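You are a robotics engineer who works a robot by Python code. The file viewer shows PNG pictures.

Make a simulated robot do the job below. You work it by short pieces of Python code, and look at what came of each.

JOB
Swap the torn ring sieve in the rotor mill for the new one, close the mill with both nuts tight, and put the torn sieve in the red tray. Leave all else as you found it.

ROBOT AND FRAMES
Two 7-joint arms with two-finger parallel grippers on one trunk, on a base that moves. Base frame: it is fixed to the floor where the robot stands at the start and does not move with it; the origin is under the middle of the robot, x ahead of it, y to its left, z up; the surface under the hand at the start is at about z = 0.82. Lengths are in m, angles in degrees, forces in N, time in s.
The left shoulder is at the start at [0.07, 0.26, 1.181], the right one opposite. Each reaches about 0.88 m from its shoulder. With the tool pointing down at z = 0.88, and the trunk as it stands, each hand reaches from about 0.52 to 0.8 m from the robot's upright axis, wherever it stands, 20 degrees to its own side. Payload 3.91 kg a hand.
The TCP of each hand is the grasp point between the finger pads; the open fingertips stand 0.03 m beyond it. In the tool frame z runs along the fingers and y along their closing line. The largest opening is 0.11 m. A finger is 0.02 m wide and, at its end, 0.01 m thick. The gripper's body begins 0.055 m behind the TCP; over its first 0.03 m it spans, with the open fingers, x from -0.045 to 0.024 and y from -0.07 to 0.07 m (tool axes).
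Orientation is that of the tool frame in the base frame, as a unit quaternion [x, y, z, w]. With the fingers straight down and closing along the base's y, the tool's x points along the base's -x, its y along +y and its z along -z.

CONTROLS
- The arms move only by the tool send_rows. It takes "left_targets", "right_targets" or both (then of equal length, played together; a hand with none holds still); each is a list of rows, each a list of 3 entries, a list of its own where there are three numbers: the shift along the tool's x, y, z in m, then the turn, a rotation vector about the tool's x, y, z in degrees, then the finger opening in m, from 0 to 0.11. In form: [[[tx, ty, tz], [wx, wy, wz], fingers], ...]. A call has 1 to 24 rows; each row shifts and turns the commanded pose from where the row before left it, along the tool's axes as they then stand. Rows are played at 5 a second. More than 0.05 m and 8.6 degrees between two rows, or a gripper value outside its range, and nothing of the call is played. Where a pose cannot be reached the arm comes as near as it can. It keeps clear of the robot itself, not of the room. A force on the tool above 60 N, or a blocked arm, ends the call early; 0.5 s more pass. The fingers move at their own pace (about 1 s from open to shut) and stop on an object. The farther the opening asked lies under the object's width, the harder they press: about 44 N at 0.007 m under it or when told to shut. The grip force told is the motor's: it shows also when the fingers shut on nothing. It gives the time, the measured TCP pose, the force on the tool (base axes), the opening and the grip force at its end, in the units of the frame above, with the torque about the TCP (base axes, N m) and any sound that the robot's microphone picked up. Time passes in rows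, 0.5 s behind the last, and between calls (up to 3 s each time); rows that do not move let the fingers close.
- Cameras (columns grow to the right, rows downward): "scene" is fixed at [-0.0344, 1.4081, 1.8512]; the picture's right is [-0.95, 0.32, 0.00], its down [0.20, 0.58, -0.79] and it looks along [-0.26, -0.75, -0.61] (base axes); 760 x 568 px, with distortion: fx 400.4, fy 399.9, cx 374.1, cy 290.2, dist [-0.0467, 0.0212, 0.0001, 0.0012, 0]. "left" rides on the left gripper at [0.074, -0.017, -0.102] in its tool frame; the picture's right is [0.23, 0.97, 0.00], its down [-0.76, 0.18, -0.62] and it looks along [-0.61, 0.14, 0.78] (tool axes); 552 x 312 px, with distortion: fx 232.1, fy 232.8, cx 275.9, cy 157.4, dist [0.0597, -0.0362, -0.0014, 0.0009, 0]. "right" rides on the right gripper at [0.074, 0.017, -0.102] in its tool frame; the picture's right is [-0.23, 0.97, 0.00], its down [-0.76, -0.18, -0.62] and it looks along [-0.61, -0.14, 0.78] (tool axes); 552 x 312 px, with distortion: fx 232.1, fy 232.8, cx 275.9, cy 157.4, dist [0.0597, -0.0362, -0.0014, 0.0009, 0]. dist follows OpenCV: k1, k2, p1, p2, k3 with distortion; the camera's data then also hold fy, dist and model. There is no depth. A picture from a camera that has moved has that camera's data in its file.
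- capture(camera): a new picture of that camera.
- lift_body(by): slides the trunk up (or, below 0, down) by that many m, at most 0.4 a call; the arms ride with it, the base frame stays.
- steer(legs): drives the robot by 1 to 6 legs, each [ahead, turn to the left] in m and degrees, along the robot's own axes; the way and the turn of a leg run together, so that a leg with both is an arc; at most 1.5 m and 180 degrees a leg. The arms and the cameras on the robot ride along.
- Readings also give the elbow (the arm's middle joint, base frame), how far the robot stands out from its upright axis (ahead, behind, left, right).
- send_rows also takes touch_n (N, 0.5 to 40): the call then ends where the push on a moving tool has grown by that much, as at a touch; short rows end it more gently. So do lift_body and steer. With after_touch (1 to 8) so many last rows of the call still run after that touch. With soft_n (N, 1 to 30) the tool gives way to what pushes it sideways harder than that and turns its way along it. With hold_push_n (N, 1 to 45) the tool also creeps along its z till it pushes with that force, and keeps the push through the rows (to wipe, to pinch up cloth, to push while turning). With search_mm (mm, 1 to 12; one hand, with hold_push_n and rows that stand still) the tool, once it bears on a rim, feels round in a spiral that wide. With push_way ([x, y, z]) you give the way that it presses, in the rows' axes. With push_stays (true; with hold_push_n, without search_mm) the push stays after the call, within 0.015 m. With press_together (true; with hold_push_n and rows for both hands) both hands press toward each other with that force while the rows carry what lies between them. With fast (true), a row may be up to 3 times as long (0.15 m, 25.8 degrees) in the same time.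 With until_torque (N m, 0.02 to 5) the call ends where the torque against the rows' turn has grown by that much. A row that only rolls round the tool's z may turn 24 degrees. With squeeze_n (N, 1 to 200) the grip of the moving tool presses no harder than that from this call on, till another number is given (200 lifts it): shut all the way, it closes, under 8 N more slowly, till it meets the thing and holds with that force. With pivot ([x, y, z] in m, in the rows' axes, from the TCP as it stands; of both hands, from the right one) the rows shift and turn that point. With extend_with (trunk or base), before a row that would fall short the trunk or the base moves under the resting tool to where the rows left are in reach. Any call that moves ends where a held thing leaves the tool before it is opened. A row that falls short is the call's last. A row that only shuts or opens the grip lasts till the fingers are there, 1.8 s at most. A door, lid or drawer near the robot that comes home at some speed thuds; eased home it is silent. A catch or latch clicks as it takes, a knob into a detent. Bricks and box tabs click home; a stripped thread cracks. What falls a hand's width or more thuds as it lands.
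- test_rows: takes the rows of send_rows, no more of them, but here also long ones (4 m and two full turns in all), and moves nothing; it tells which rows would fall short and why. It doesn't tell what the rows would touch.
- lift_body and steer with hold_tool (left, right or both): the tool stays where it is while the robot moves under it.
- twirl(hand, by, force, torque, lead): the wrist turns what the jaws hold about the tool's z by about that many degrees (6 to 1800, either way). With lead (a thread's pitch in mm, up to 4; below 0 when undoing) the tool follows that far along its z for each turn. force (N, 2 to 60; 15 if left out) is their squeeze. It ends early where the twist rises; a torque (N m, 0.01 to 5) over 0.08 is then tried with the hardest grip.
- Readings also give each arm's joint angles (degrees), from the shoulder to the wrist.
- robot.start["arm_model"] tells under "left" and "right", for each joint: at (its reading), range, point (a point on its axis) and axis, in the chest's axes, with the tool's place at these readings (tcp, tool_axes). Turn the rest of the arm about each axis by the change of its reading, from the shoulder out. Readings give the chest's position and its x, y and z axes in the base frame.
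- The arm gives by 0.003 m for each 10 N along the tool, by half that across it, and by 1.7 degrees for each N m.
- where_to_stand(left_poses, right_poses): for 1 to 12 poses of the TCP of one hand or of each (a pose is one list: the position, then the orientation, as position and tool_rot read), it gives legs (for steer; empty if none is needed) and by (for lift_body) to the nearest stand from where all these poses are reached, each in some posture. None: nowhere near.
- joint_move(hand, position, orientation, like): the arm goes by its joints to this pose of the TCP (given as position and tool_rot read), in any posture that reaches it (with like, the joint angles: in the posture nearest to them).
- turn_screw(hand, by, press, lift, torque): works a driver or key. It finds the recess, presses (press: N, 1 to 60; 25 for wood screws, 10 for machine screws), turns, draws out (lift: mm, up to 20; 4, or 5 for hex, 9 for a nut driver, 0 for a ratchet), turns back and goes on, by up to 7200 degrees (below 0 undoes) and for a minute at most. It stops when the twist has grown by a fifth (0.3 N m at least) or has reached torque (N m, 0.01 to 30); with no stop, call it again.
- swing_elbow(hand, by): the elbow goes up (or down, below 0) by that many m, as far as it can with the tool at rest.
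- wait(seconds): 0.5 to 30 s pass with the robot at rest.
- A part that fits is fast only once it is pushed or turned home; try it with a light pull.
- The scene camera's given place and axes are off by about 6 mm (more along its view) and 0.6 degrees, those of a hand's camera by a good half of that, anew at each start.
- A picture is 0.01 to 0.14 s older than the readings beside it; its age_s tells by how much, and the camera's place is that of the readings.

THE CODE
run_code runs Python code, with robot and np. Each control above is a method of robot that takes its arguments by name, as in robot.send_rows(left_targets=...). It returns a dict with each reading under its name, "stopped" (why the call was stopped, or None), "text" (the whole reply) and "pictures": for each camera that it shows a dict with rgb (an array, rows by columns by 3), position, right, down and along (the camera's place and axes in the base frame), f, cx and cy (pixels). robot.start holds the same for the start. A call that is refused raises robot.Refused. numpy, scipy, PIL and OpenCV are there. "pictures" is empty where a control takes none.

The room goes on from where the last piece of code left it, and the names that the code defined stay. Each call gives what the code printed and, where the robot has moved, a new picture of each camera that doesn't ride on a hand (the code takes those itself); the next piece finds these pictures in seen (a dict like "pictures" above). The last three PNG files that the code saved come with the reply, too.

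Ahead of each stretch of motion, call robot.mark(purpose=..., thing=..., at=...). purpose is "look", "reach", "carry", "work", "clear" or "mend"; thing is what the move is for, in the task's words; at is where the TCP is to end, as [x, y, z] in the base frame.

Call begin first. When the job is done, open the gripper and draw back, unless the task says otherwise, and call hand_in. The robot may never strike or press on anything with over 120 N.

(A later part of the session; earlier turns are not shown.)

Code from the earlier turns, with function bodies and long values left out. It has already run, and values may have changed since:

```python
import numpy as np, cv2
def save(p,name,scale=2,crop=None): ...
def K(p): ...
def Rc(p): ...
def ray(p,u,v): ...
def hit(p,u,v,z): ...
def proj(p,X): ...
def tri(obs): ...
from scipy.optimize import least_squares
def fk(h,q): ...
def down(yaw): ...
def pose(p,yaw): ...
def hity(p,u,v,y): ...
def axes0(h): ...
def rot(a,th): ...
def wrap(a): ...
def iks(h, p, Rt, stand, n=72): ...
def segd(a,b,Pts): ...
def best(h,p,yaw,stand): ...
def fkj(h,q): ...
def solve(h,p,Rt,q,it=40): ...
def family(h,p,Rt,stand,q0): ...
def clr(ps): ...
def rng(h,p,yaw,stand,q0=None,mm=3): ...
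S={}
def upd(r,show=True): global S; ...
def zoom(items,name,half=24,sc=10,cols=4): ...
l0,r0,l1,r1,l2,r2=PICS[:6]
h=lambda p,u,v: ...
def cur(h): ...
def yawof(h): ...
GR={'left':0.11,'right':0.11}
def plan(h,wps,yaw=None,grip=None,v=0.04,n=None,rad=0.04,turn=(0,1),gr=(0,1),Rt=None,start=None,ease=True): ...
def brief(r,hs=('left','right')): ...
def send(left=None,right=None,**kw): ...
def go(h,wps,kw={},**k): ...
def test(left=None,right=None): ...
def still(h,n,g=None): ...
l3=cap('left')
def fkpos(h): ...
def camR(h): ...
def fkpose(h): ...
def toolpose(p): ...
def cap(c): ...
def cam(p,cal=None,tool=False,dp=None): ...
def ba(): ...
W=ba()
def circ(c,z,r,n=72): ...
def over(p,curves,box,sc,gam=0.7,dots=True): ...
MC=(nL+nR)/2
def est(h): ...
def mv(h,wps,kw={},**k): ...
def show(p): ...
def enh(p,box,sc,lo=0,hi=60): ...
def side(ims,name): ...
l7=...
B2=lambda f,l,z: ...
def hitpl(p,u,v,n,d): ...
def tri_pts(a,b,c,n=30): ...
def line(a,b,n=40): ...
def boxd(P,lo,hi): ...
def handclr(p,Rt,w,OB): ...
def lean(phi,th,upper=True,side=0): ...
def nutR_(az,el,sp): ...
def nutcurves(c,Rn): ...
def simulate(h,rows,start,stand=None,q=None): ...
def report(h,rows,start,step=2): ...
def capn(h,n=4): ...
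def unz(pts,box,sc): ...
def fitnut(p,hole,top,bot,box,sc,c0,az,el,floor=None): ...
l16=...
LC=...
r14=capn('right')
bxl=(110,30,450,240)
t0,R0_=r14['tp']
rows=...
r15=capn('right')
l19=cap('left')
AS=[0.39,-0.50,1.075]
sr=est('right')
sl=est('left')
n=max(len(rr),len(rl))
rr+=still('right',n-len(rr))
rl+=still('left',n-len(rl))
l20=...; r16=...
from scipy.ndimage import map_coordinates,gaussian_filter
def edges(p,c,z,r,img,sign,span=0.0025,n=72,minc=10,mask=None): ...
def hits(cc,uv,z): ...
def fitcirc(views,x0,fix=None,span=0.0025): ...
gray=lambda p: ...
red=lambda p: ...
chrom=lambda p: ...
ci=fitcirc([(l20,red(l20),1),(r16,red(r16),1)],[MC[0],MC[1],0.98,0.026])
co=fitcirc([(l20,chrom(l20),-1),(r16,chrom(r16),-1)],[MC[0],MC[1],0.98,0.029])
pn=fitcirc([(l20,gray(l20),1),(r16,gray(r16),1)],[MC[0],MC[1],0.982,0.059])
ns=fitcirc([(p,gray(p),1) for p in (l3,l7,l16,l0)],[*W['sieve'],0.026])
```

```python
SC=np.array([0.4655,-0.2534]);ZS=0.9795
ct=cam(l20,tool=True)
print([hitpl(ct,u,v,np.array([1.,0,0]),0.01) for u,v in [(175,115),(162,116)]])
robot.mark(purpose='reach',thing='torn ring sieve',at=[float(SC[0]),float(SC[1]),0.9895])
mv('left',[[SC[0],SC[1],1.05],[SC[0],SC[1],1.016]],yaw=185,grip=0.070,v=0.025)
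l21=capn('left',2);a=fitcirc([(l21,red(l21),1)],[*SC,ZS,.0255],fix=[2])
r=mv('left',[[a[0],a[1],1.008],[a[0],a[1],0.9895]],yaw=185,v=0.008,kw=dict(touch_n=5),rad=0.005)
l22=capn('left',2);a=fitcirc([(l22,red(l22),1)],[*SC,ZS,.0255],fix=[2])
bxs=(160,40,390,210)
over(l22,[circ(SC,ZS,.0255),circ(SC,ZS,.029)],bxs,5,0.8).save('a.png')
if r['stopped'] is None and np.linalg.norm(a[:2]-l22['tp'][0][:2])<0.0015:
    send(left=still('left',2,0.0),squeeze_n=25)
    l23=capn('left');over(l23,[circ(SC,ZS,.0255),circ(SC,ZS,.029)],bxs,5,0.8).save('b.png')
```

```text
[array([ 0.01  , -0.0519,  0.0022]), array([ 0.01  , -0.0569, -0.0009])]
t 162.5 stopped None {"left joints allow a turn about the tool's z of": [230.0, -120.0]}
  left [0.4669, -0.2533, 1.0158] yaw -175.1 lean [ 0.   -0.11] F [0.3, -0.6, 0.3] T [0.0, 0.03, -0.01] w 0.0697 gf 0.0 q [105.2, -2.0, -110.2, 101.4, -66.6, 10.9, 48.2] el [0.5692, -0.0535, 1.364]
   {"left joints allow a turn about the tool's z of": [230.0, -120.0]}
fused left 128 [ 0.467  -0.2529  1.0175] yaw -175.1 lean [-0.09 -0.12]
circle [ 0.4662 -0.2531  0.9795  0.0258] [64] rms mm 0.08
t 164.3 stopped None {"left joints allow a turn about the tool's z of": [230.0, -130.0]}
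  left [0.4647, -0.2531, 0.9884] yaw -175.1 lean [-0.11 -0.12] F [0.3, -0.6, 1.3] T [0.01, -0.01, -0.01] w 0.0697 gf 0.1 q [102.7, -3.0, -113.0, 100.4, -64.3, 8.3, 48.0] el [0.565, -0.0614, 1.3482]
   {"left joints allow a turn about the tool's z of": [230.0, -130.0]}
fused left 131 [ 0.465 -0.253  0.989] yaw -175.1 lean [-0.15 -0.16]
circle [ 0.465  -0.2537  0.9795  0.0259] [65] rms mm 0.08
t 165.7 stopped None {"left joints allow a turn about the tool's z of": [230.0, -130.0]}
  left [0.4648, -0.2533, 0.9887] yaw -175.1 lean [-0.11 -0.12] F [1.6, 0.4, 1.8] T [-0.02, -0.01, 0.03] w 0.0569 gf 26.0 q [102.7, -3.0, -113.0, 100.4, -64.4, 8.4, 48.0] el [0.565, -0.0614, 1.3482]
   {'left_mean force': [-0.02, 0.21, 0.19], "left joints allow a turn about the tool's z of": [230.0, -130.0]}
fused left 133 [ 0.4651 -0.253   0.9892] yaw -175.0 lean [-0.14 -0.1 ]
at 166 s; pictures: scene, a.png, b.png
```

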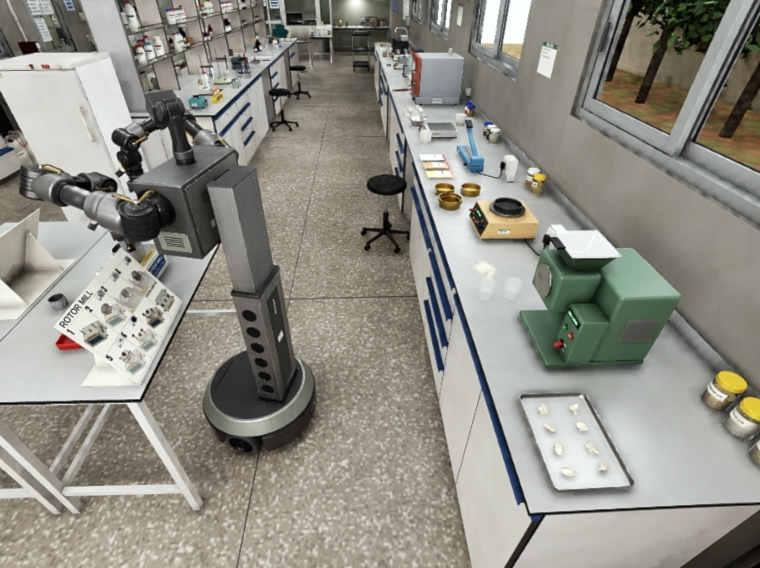

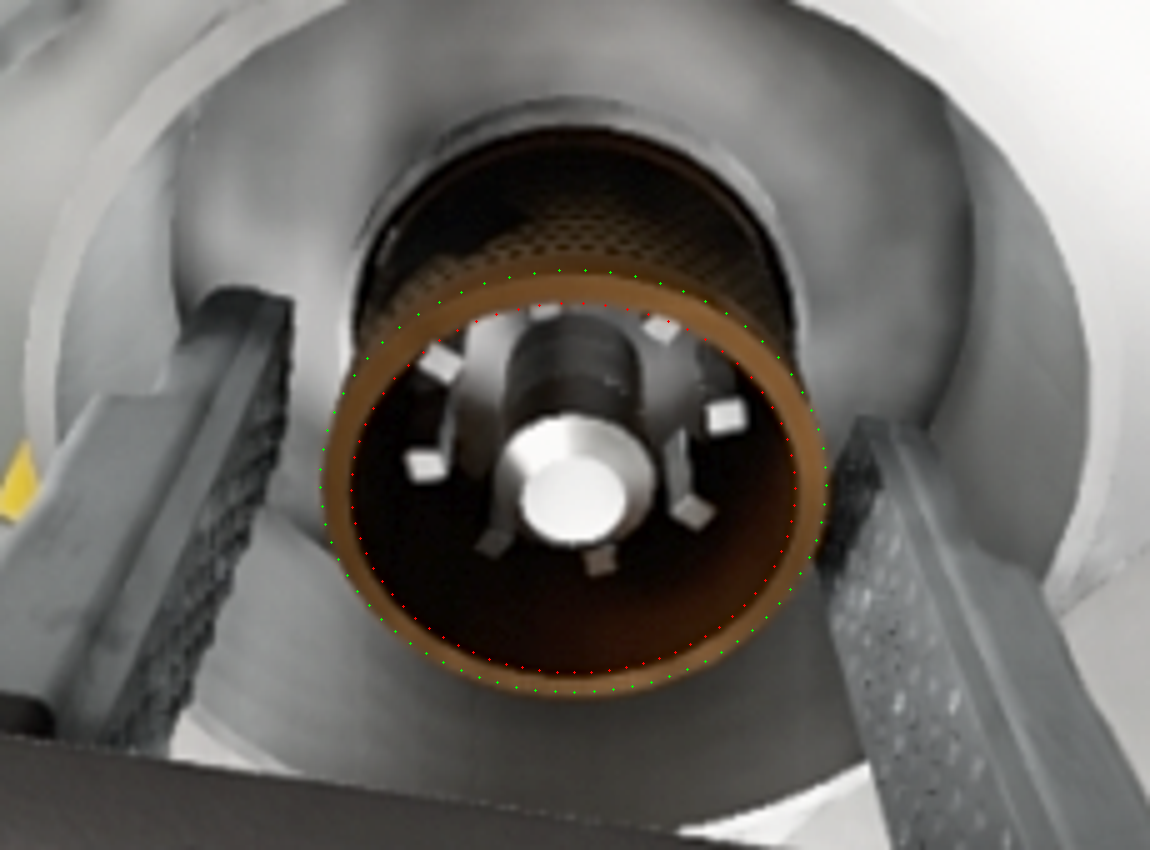

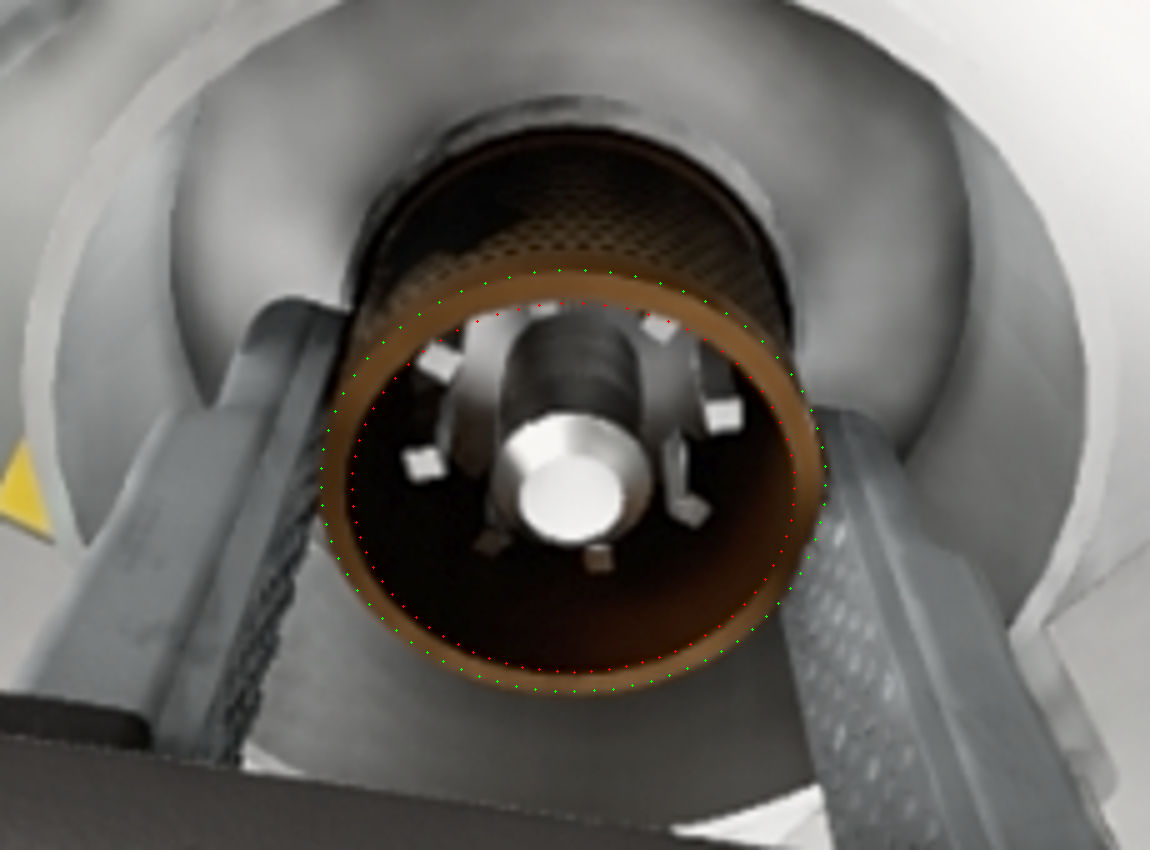

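```python
TR=B2(0.568,0.236,0.87);print(TR)
t0,R0_=l23['tp']
robot.mark(purpose='carry',thing='torn ring sieve',at=TR.tolist())
rows=[[R0_.inv().apply([0,0,dz]).tolist(),[0,0,0],0.0] for dz in (0.001,0.002,0.002,0.003,0.003,0.004)]
r=send(left=rows+still('left',2),touch_n=7)
l24=capn('left');r17=capn('right',2)
over(l24,[circ(pn,pn[2],pn[3],150)],bxs,5,0.8).save('a.png')
over(r17,[circ(pn,pn[2],pn[3],150)],(0,60,140,220),5,0.6).save('b.png')
```

```text
[0.612  0.0618 0.87  ]
t 167.5 stopped None {"left joints allow a turn about the tool's z of": [230.0, -120.0]}
  left [0.4658, -0.2526, 1.0038] yaw -175.1 lean [-0.11 -0.12] F [0.0, -0.3, -0.3] T [-0.02, 0.03, 0.0] w 0.0569 gf 25.8 q [104.3, -2.5, -111.7, 101.2, -65.3, 9.9, 48.4] el [0.5672, -0.0563, 1.3597]
   {'left_mean force': [0.22, -0.19, -0.38], "left joints allow a turn about the tool's z of": [230.0, -120.0]}
fused left 137 [ 0.4657 -0.2522  1.0048] yaw -175.1 lean [-0.16 -0.1 ]
fused right 141 [ 0.3903 -0.4991  1.0754] yaw 162.9 lean [-0.14 -0.19]
at 168 s; pictures: scene, a.png, b.png
```

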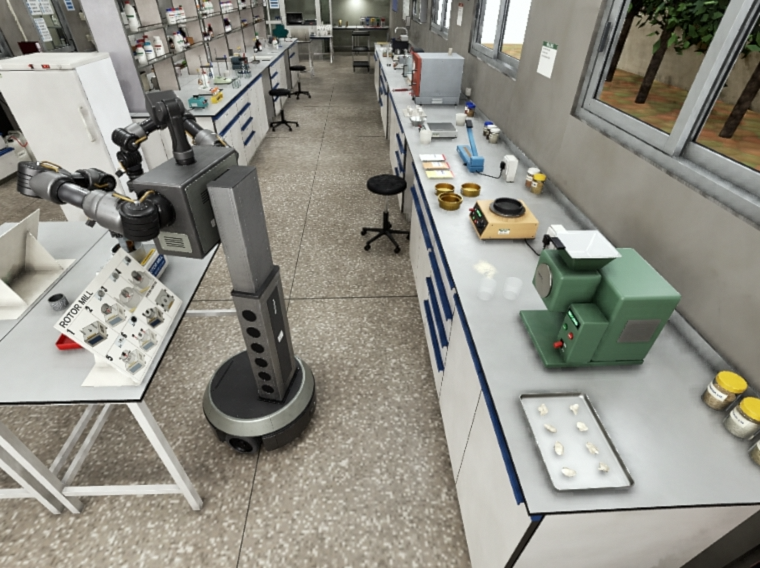

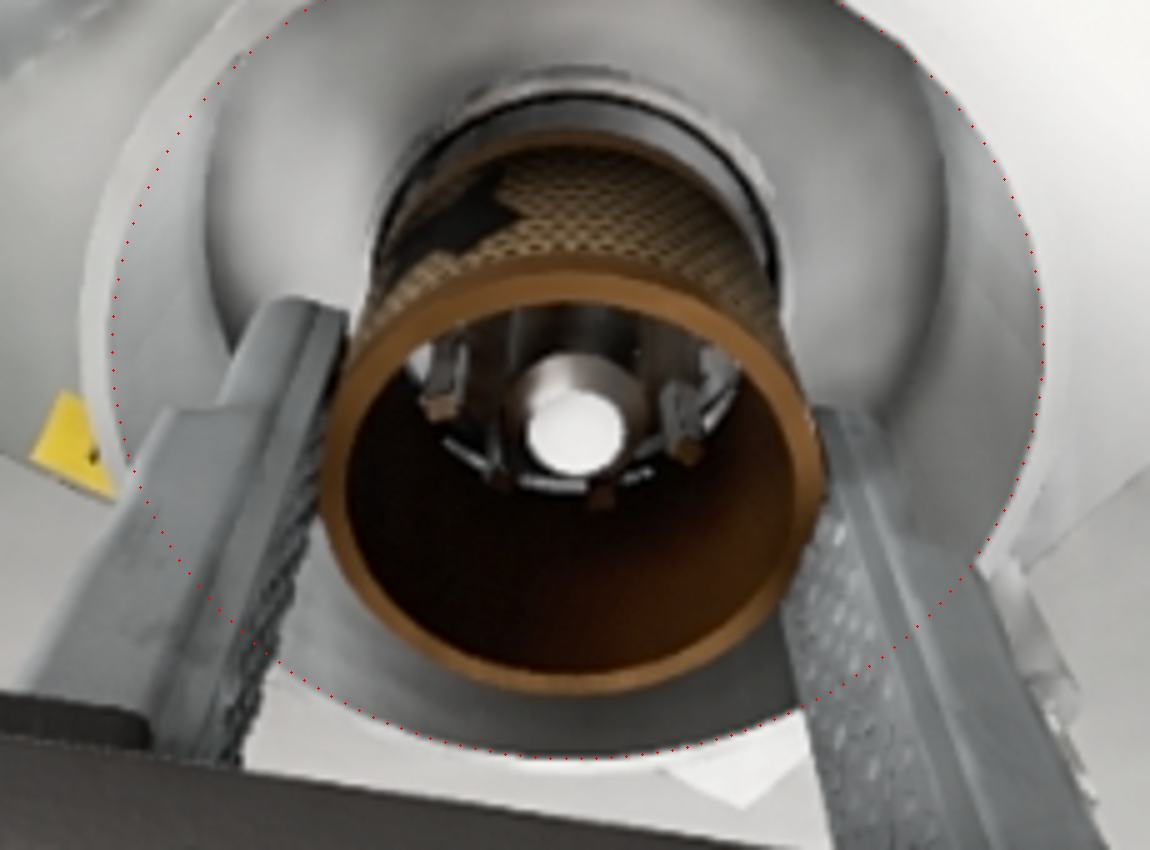

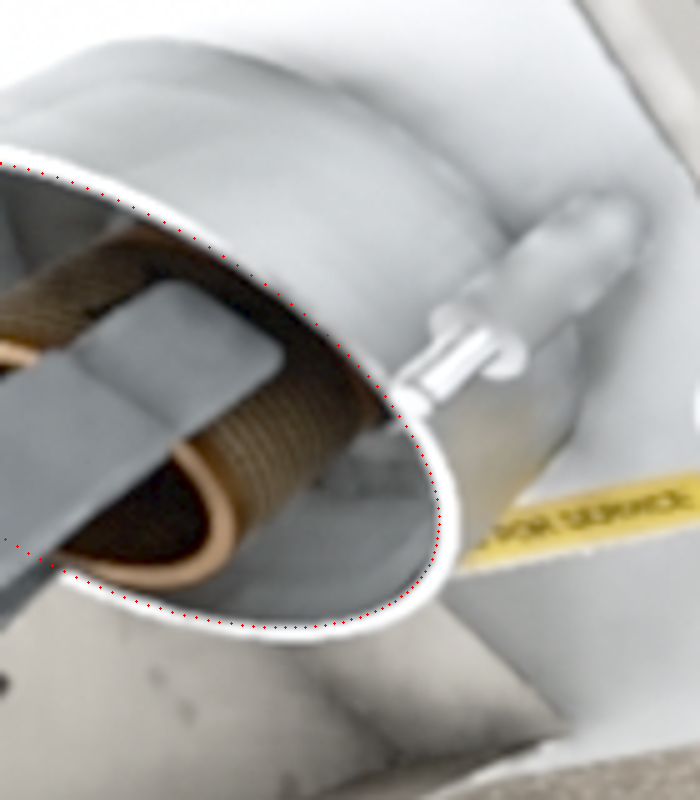

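```python
TR=B2(0.577,0.242,0.879)
st=est('left');p0=st[0]
rows=plan('left',[[p0[0],p0[1],1.042]],start=st,n=4,ease=False)
rows+=plan('left',[[p0[0],p0[1],1.085],[0.58,-0.15,1.085],[TR[0],TR[1],1.0],[TR[0],TR[1],0.889]],start=(np.array([p0[0],p0[1],1.042]),st[1]),yaw=185,v=0.04,rad=0.05)
report('left',rows,st,2)
if 'every row' in test(left=rows):
    robot.mark(purpose='carry',thing='torn ring sieve',at=TR.tolist())
    r=send(left=rows)
    if r['stopped'] is None:
        r=mv('left',[[TR[0],TR[1],0.871]],yaw=185,n=10,ease=False,kw=dict(touch_n=2.5))
    l25=capn('left',2);save(l25,'a.png',2.5)
    r18=capn('right');over(r18,[circ(pn,pn[2],pn[3],150)],(0,60,140,220),5,0.8).save('b.png')
```

```text
[ 0.5187 -0.1068  1.0141] [ 105   -2 -111  101  -66   11   48] err 0.000 br 0.229 cd 0.129 arm 0.226
[ 0.5187 -0.1068  1.0327] [ 107   -2 -110  102  -66   13   49] err 0.000 br 0.234 cd 0.129 arm 0.232
[ 0.5188 -0.1066  1.0573] [ 110   -1 -108  102  -67   15   49] err 0.000 br 0.242 cd 0.131 arm 0.239
[ 0.5476 -0.0595  1.085 ] [ 113    7 -108  106  -68   18   44] err 0.000 br 0.227 cd 0.111 arm 0.246
[0.5852 0.0068 1.0834] [ 114   16 -112  109  -69   17   36] err 0.000 br 0.207 cd 0.11 arm 0.245
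[0.5931 0.0791 1.0635] [ 113   27 -116  115  -68   13   31] err 0.000 br 0.178 cd 0.109 arm 0.232
[0.5861 0.15   1.0359] [ 112   37 -119  121  -68    7   27] err 0.000 br 0.162 cd 0.098 arm 0.209
[0.5793 0.219  1.0045] [ 111   47 -124  124  -67    2   18] err 0.000 br 0.168 cd 0.092 arm 0.185
[0.577  0.242  0.9349] [ 101   49 -127  120  -61   -7   11] err 0.000 br 0.153 cd 0.105 arm 0.159
[0.577 0.242 0.889] [  95   48 -128  115  -57  -11    8] err 0.000 br 0.139 cd 0.107 arm 0.158
19 every row is in reach
t 172.5 stopped None {"left joints allow a turn about the tool's z of": [180.0, -160.0]}
  left [0.6217, 0.065, 0.8899] yaw -175.0 lean [-0.01  0.23] F [0.3, 0.5, -0.7] T [-0.02, 0.03, 0.02] w 0.0569 gf 25.8 q [93.0, 49.1, -123.9, 115.2, -60.4, -11.1, 7.8] el [0.6376, 0.266, 1.2735]
   {"left joints allow a turn about the tool's z of": [180.0, -160.0]}
t 174.5 stopped stopped in row 7 (left hand): the force on the tool changed by as much as was asked; the commanded pose now lies on the row's line, as far along as the tool got {"left joints allow a turn about the tool's z of": [180.0, -160.0], 'stopped in row 7 (left hand)': "the force on the tool changed by as much as was asked; the commanded pose now lies on the row's line, as far along as the tool got"}
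  left [0.6212, 0.0657, 0.8788] yaw -175.1 lean [-0.12  0.11] F [-0.7, -0.3, 0.0] T [-0.03, -0.01, 0.01] w 0.0569 gf 26.2 q [91.3, 48.7, -123.9, 114.0, -59.3, -11.9, 7.0] el [0.64, 0.2623, 1.269]
   {"left joints allow a turn about the tool's z of": [180.0, -160.0]}
fused left 145 [0.6213 0.0648 0.8789] yaw -175.0 lean [-0.08  0.2 ]
fused right 147 [ 0.3905 -0.4993  1.0749] yaw 162.9 lean [-0.11 -0.18]
at 174 s; pictures: scene, a.png, b.png
```

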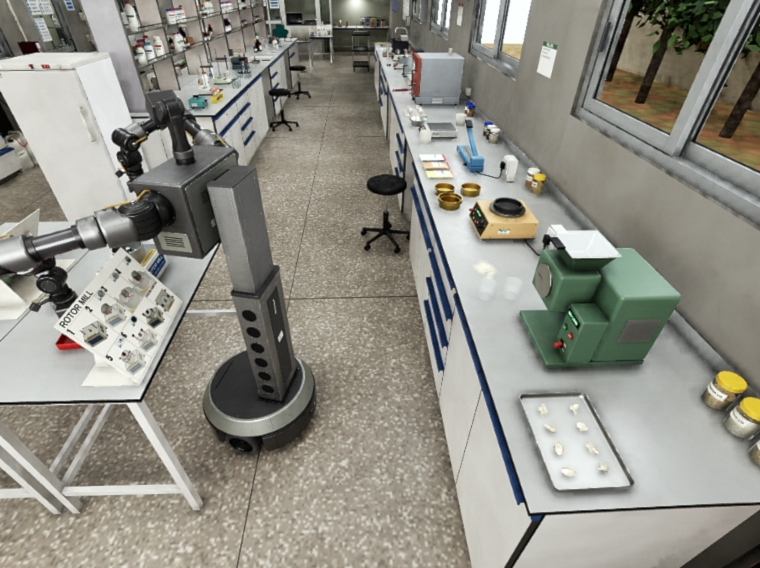

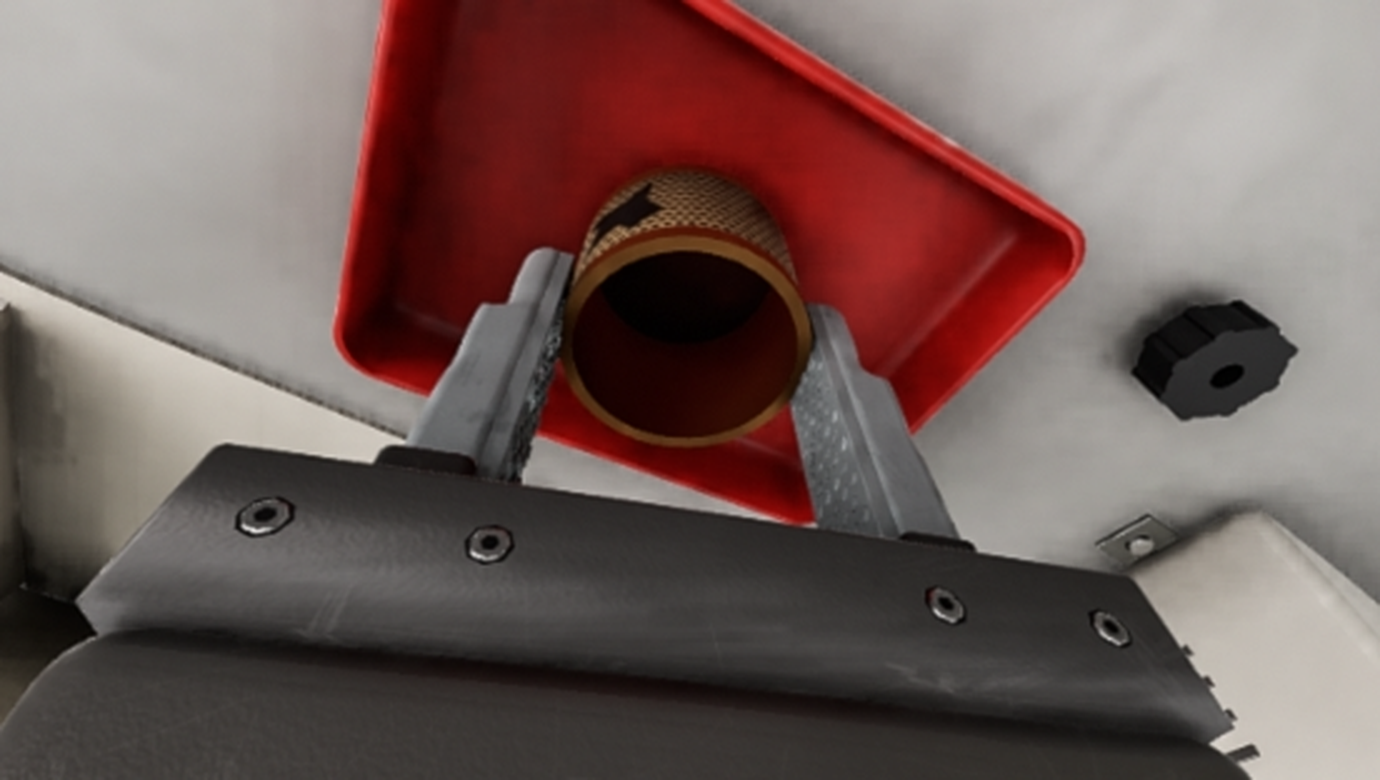

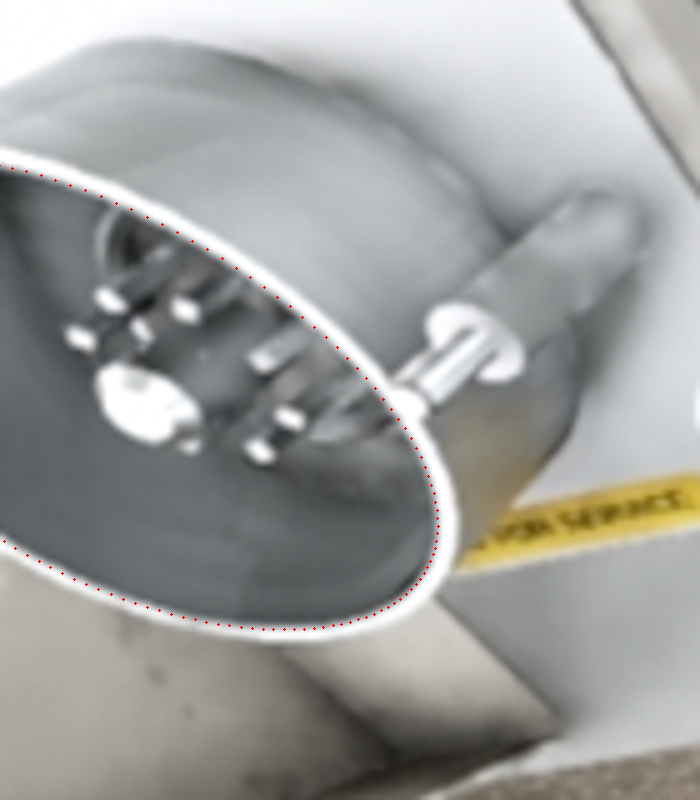

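```python
st=est('left');p0=st[0];GR['left']=0.076
rows=plan('left',[[p0[0],p0[1],0.94],[ns[0],ns[1],0.94],[ns[0],ns[1],0.903]],yaw=185,start=st,v=0.035,rad=0.03)
if 'every row' in test(left=rows):
    robot.mark(purpose='clear',thing='torn ring sieve',at=p0.tolist())
    send(left=still('left',1,0.076))
    robot.mark(purpose='reach',thing='new ring sieve',at=[float(ns[0]),float(ns[1]),0.876])
    send(left=rows)
    l26=capn('left',2);a=fitcirc([(l26,gray(l26),1)],list(ns),fix=[2])
    over(l26,[circ(ns,ns[2],.0255)],(0,0,552,312),2,1).save('b.png')
    r=mv('left',[[a[0],a[1],0.896],[a[0],a[1],0.8761]],yaw=185,v=0.01,rad=0.005)
    l27=capn('left',2);a=fitcirc([(l27,gray(l27),1)],list(ns),fix=[2])
    over(l27,[circ(ns,ns[2],.0255)],bxs,5,1).save('a.png')
    for p,img,x0 in ((l23,red(l23),[*SC,ZS,.0258]),(l27,gray(l27),[*ns[:3],.0258])):
        b=fitcirc([(p,img,1)],x0,fix=[3]);print(p['tp'][1].inv().apply(b[:3]-p['tp'][0]))
```

```text
11 every row is in reach
t 175.1 stopped None {"left joints allow a turn about the tool's z of": [180.0, -160.0]}
  left [0.6207, 0.0656, 0.8785] yaw -175.0 lean [-0.12  0.22] F [-0.1, 0.0, 0.4] T [-0.02, 0.0, 0.0] w 0.0761 gf 0.0 q [91.2, 48.7, -123.9, 114.1, -59.3, -12.0, 7.2] el [0.6413, 0.263, 1.2652]
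   {'left_mean force': [-0.17, 0.47, 0.24], "left joints allow a turn about the tool's z of": [180.0, -160.0]}
t 177.7 stopped None {"left joints allow a turn about the tool's z of": [180.0, -190.0]}
  left [0.7498, -0.1446, 0.9022] yaw -174.6 lean [0. 0.] F [0.4, -0.7, -0.4] T [-0.01, 0.01, -0.01] w 0.0761 gf 0.2 q [90.3, 14.7, -121.8, 59.0, -62.2, 15.9, -6.1] el [0.6277, 0.0419, 1.2626]
   {"left joints allow a turn about the tool's z of": [180.0, -190.0]}
fused left 152 [ 0.7502 -0.1447  0.904 ] yaw -174.6 lean [0.03 0.01]
circle [ 0.7496 -0.1454  0.8664  0.0257] [72] rms mm 0.08
t 179.0 stopped None {"left joints allow a turn about the tool's z of": [180.0, -200.0]}
  left [0.7493, -0.1452, 0.8739] yaw -175.2 lean [0. 0.] F [-0.4, 0.3, 0.0] T [-0.02, 0.01, 0.0] w 0.0761 gf 0.0 q [87.2, 13.5, -122.6, 55.9, -60.1, 15.5, -7.5] el [0.6267, 0.0355, 1.242]
   {"left joints allow a turn about the tool's z of": [180.0, -200.0]}
fused left 155 [ 0.7491 -0.1449  0.8759] yaw -175.2 lean [ 0.02 -0.  ]
circle [ 0.7497 -0.1448  0.8664  0.0256] [72] rms mm 0.01
circle [ 0.4654 -0.253   0.98    0.0258] [62] rms mm 0.08
[0.0004 0.0001 0.0092]
circle [ 0.7492 -0.1449  0.8657  0.0258] [72] rms mm 0.09
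[0.0001 0.0001 0.0102]
at 179 s; pictures: scene, b.png, a.png
```

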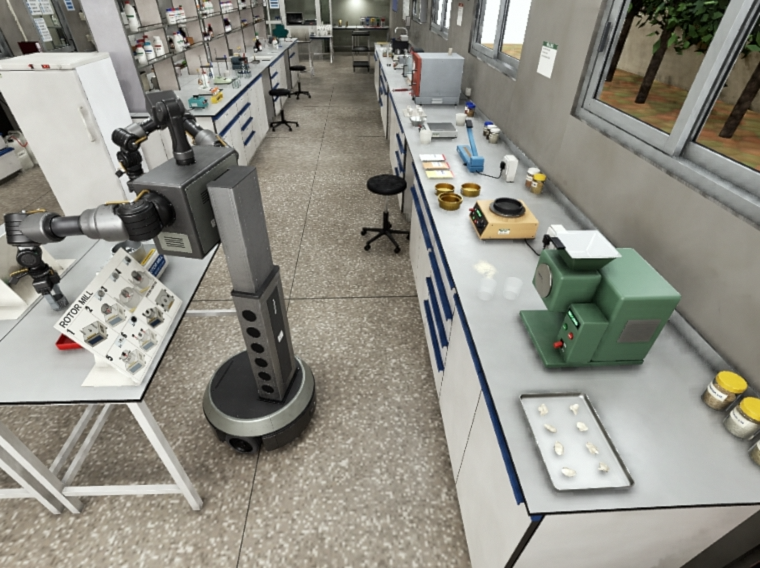

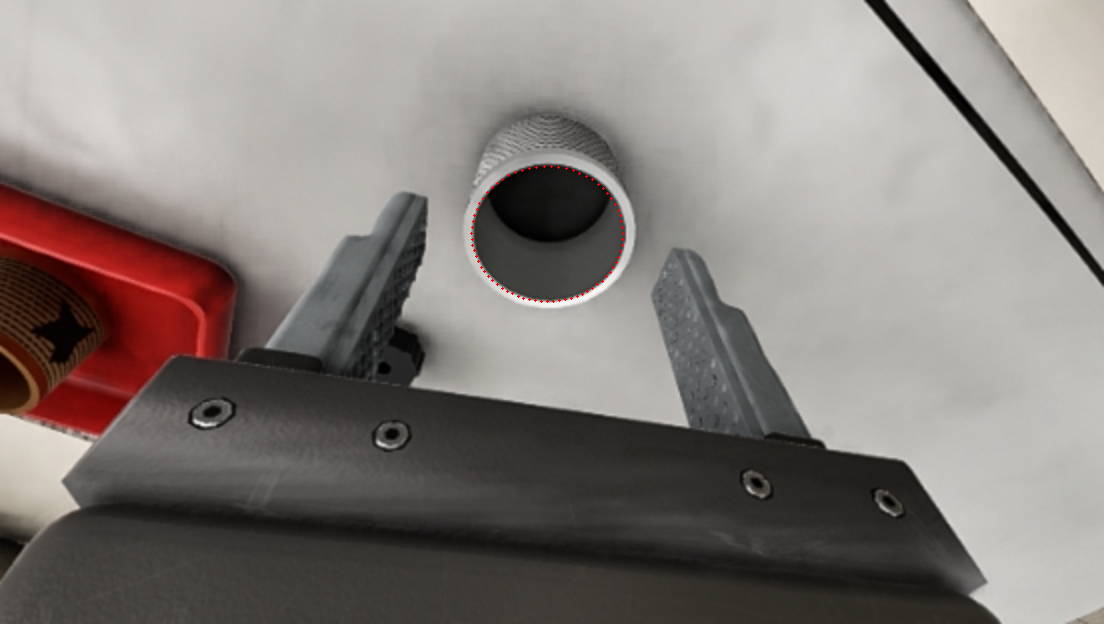

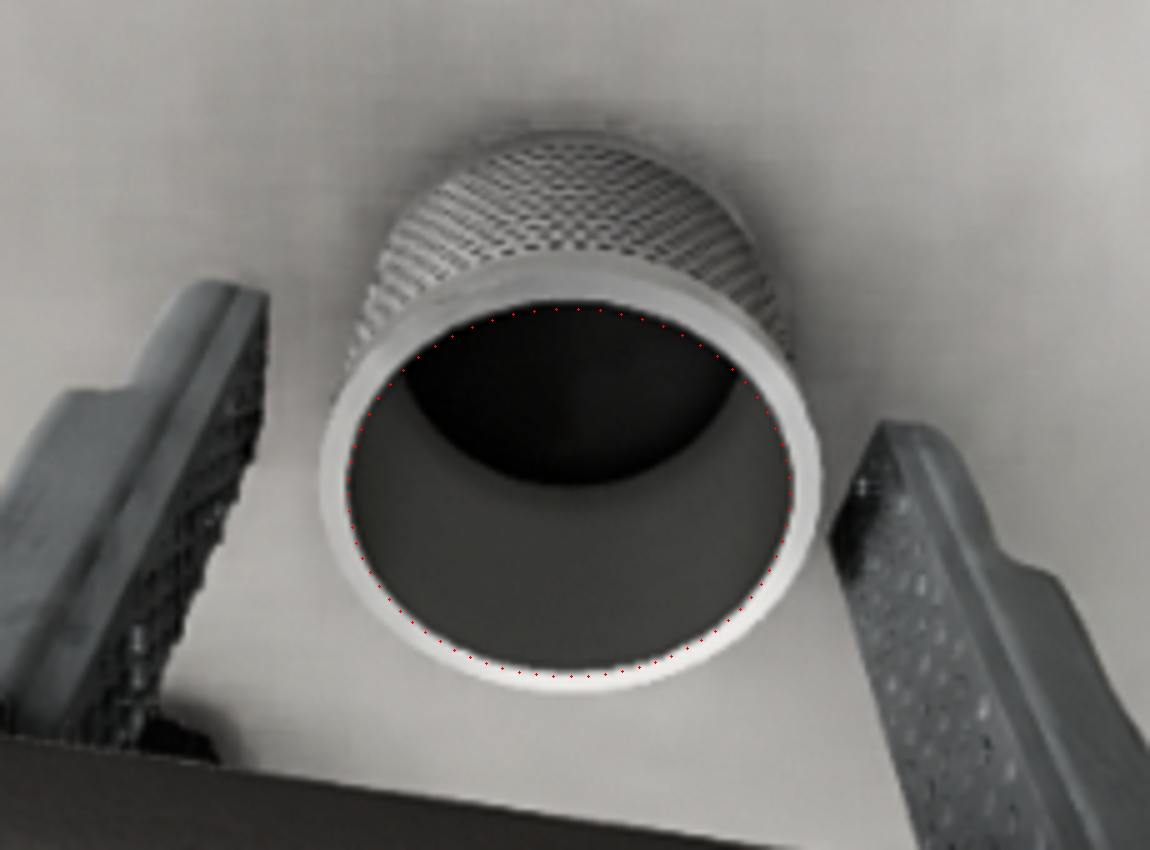

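```python
send(left=still('left',2,0.0),squeeze_n=25)
st=est('left');p0=st[0]
rows=plan('left',[[p0[0],p0[1],0.93],[0.66,-0.18,1.075],[SC[0],SC[1],1.075],[SC[0],SC[1],1.042]],yaw=185,start=st,v=0.035,rad=0.05)
if 'every row' in test(left=rows) and S['left_width']>0.05:
    robot.mark(purpose='carry',thing='new ring sieve',at=[float(SC[0]),float(SC[1]),0.989])
    r=send(left=rows)
    l28=capn('left');r19=capn('right',2)
    t=l28['tp'][0]
    b=fitcirc([(l28,gray(l28),1)],[t[0],t[1],t[2]-0.0096,.0257],fix=[2])
    a=fitcirc([(l28,gray(l28),1)],list(pn),fix=[2])
    over(l28,[circ(pn,pn[2],pn[3],150),circ(b,b[2],b[3])],bxs,5,0.9).save('a.png')
    over(r19,[circ(pn,pn[2],pn[3],150),circ(b,b[2]-.046,.029)],(0,60,140,220),5,0.8).save('b.png')
```

```text
t 180.9 stopped None {"left joints allow a turn about the tool's z of": [180.0, -200.0]}
  left [0.7496, -0.1444, 0.8767] yaw -175.1 lean [-0.09 -0.46] F [0.0, 0.3, -0.1] T [0.02, -0.03, 0.0] w 0.0564 gf 25.5 q [87.3, 13.9, -122.3, 56.3, -59.9, 15.4, -7.5] el [0.6267, 0.0373, 1.2422]
   {'left_mean force': [0.04, 0.07, 0.17], "left joints allow a turn about the tool's z of": [180.0, -200.0]}
15 every row is in reach
t 184.3 stopped None {"left joints allow a turn about the tool's z of": [230.0, -120.0]}
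  left [0.4664, -0.2546, 1.0367] yaw -175.2 lean [0.34 0.13] F [0.1, 0.2, -1.0] T [0.01, 0.04, 0.0] w 0.0564 gf 25.7 q [106.3, -1.7, -107.1, 101.5, -69.9, 12.3, 48.1] el [0.5667, -0.0499, 1.3746]
   {"left joints allow a turn about the tool's z of": [230.0, -120.0]}
fused left 158 [ 0.4661 -0.2541  1.038 ] yaw -175.1 lean [0.33 0.06]
fused right 162 [ 0.3907 -0.4993  1.0752] yaw 162.9 lean [-0.11 -0.17]
circle [ 0.4668 -0.254   1.0284  0.0256] [72] rms mm 0.09
circle [ 0.4651 -0.2535  0.9807  0.0567] [51] rms mm 0.08
at 184 s; pictures: scene, a.png, b.png
```

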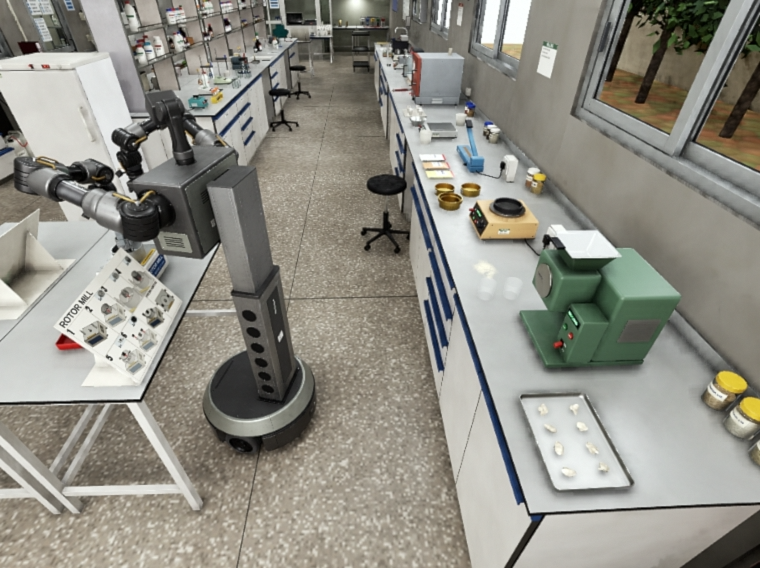

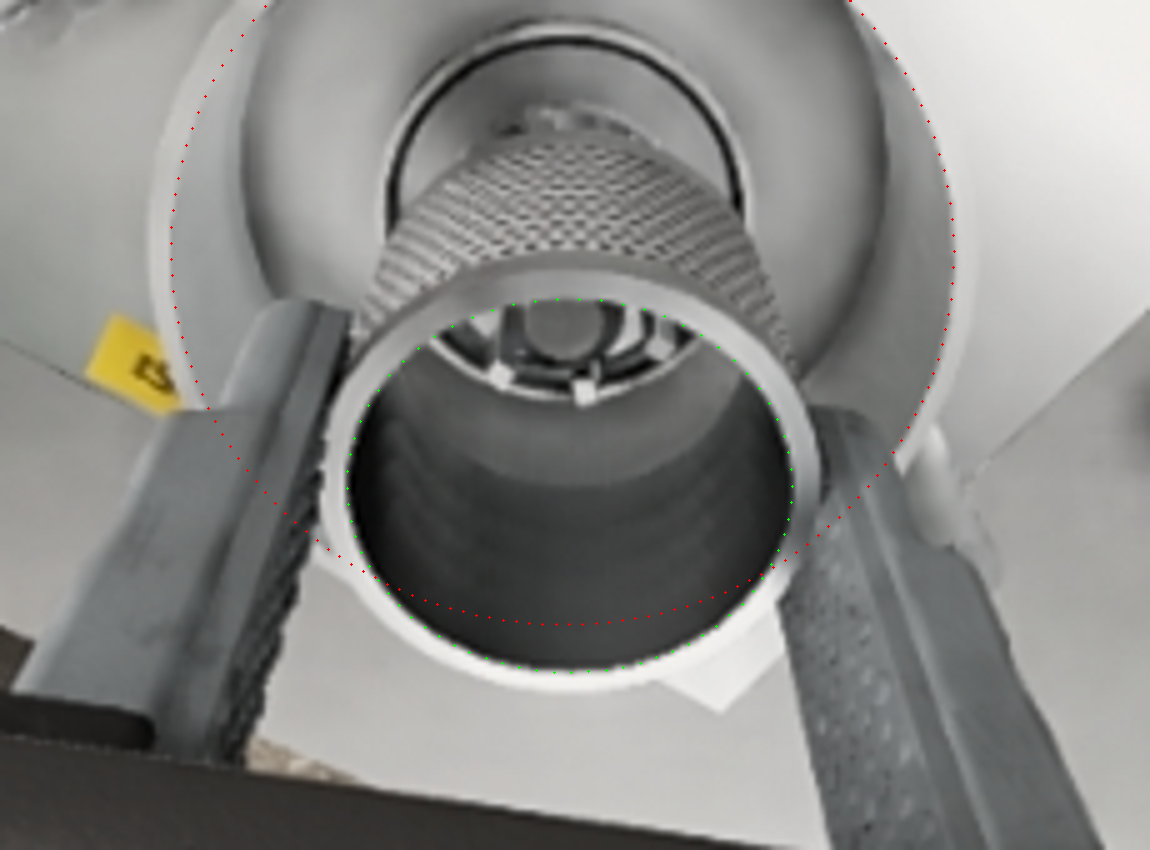

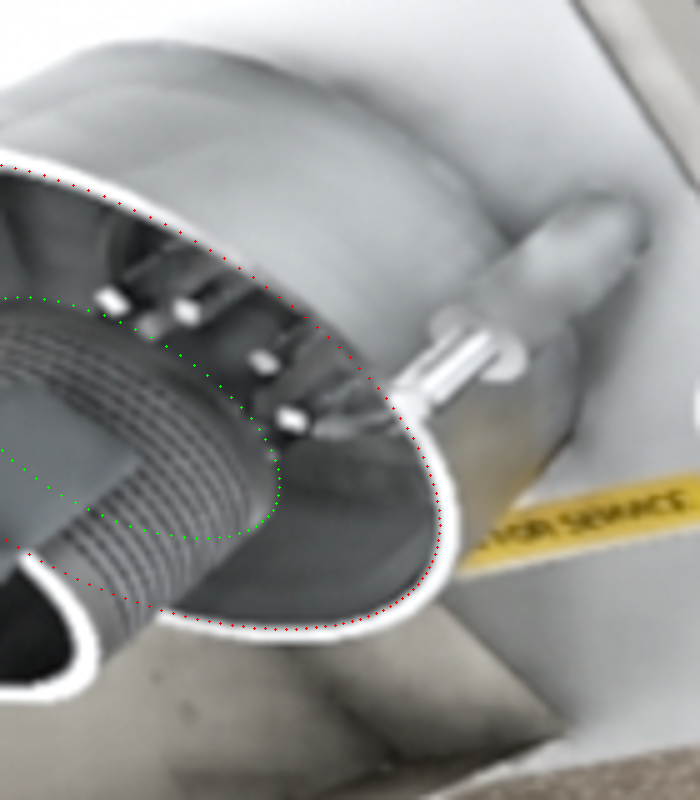

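```python
t=l28['tp'][0];d=a[:2]-b[:2]
r=mv('left',[[t[0]+d[0],t[1]+d[1],1.032],[t[0]+d[0],t[1]+d[1],1.000]],yaw=185,v=0.006,rad=0.004,kw=dict(touch_n=4))
l29=capn('left');r20=capn('right',2)
t=l29['tp'][0]
b=fitcirc([(l29,gray(l29),1)],[t[0],t[1],t[2]-0.0096,.0257],fix=[2])
a=fitcirc([(l29,gray(l29),1)],list(pn),fix=[2])
for p in (l23,l24):
    t_=p['tp'][0];b0=fitcirc([(p,red(p),1)],[t_[0],t_[1],t_[2]-0.0092,.0257],fix=[2]);a0=fitcirc([(p,gray(p),1)],list(pn),fix=[2]);print(b0[:2]-a0[:2])
print(b[:2]-a[:2])
over(l29,[circ(pn,pn[2],pn[3],150),circ(b,b[2],b[3]),circ(b,.937,.029),circ(b,.937,.032)],bxs,6,0.9).save('a.png')
```

```text
t 186.4 stopped None {"left joints allow a turn about the tool's z of": [230.0, -120.0]}
  left [0.4646, -0.2543, 1.0013] yaw -175.1 lean [-0.12  0.22] F [0.4, 0.0, -0.8] T [-0.03, 0.02, 0.0] w 0.0564 gf 25.5 q [102.5, -2.5, -110.2, 100.4, -67.4, 8.9, 47.6] el [0.5677, -0.0594, 1.3499]
   {"left joints allow a turn about the tool's z of": [230.0, -120.0]}
fused left 165 [ 0.4638 -0.2533  1.0015] yaw -175.1 lean [-0.2   0.16]
fused right 169 [ 0.3904 -0.4994  1.0746] yaw 162.9 lean [-0.1  -0.16]
circle [ 0.4643 -0.2532  0.9919  0.0257] [72] rms mm 0.01
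circle [ 0.4653 -0.2535  0.9807  0.0569] [60] rms mm 0.09
circle [ 0.4654 -0.253   0.98    0.0258] [63] rms mm 0.02
circle [ 0.4653 -0.2533  0.9807  0.0569] [51] rms mm 0.09
[0.0002 0.0003]
circle [ 0.466  -0.2522  0.9956  0.0258] [68] rms mm 0.09
circle [ 0.4655 -0.2531  0.9807  0.0569] [65] rms mm 0.09
[0.0005 0.0009]
[-0.001   0.0003]
at 186 s; pictures: scene, a.png
```

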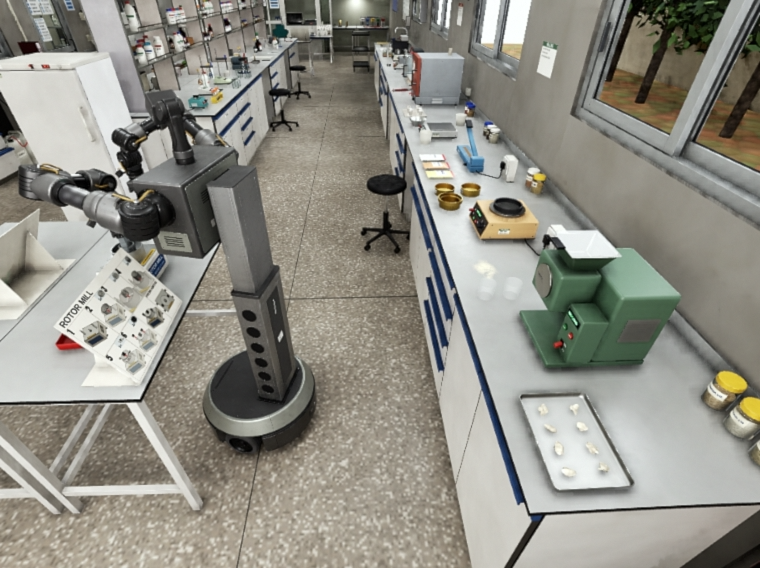

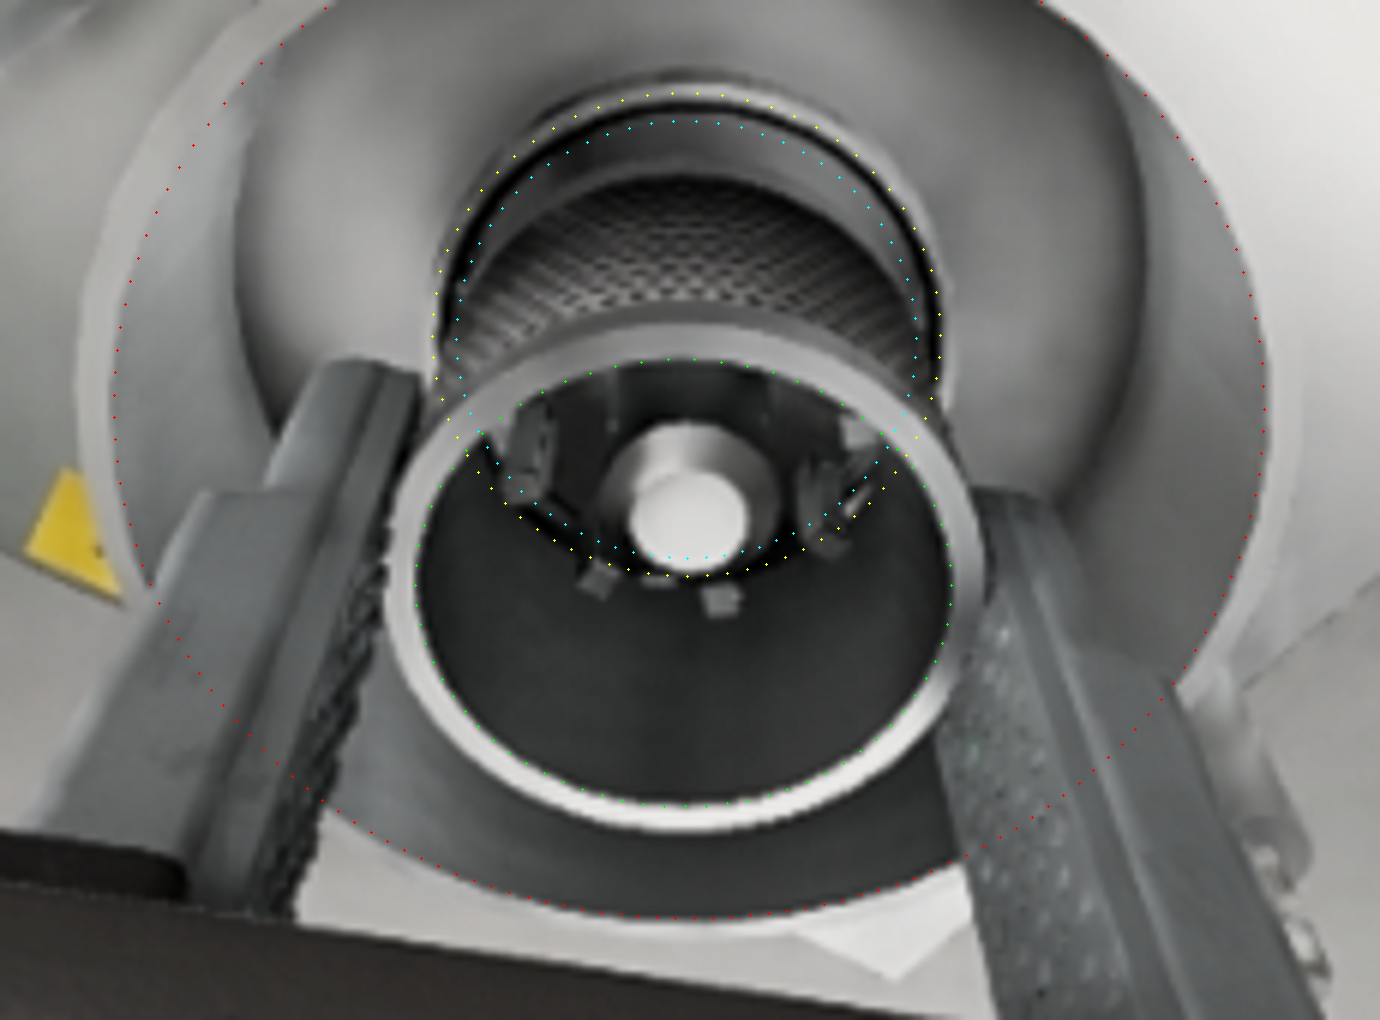

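```python
t,R0_=l29['tp']
steps=[[0.001,0,-0.002]]+[[0,0,-0.0015]]*11
r=send(left=[[R0_.inv().apply(s_).tolist(),[0,0,0],0.0] for s_ in steps],touch_n=6)
l30=capn('left');r21=capn('right',2)
over(l30,[circ(pn,pn[2],pn[3],150),circ(SC,ZS,.0257)],bxs,5,0.9).save('a.png')
over(r21,[circ(pn,pn[2],pn[3],150),circ(SC,ZS,.0255),circ(SC,ZS,.029)],(0,60,140,200),7,0.8).save('b.png')
```

```text
t 189.0 stopped stopped in row 11 (left hand): the force on the tool changed by as much as was asked; the commanded pose now lies on the row's line, as far along as the tool got {"left joints allow a turn about the tool's z of": [230.0, -130.0], 'stopped in row 11 (left hand)': "the force on the tool changed by as much as was asked; the commanded pose now lies on the row's line, as far along as the tool got"}
  left [0.4655, -0.253, 0.9898] yaw -175.1 lean [-0.12  0.22] F [0.1, 1.2, 0.3] T [-0.01, -0.03, 0.02] w 0.0564 gf 25.7 q [101.2, -2.8, -111.0, 99.5, -67.1, 7.9, 46.9] el [0.5733, -0.0616, 1.3442]
   {"left joints allow a turn about the tool's z of": [230.0, -130.0]}
fused left 171 [ 0.465  -0.2537  0.9893] yaw -175.1 lean [-0.13  0.25]
fused right 175 [ 0.3901 -0.4994  1.0747] yaw 162.9 lean [-0.12 -0.18]
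at 189 s; pictures: scene, a.png, b.png
```

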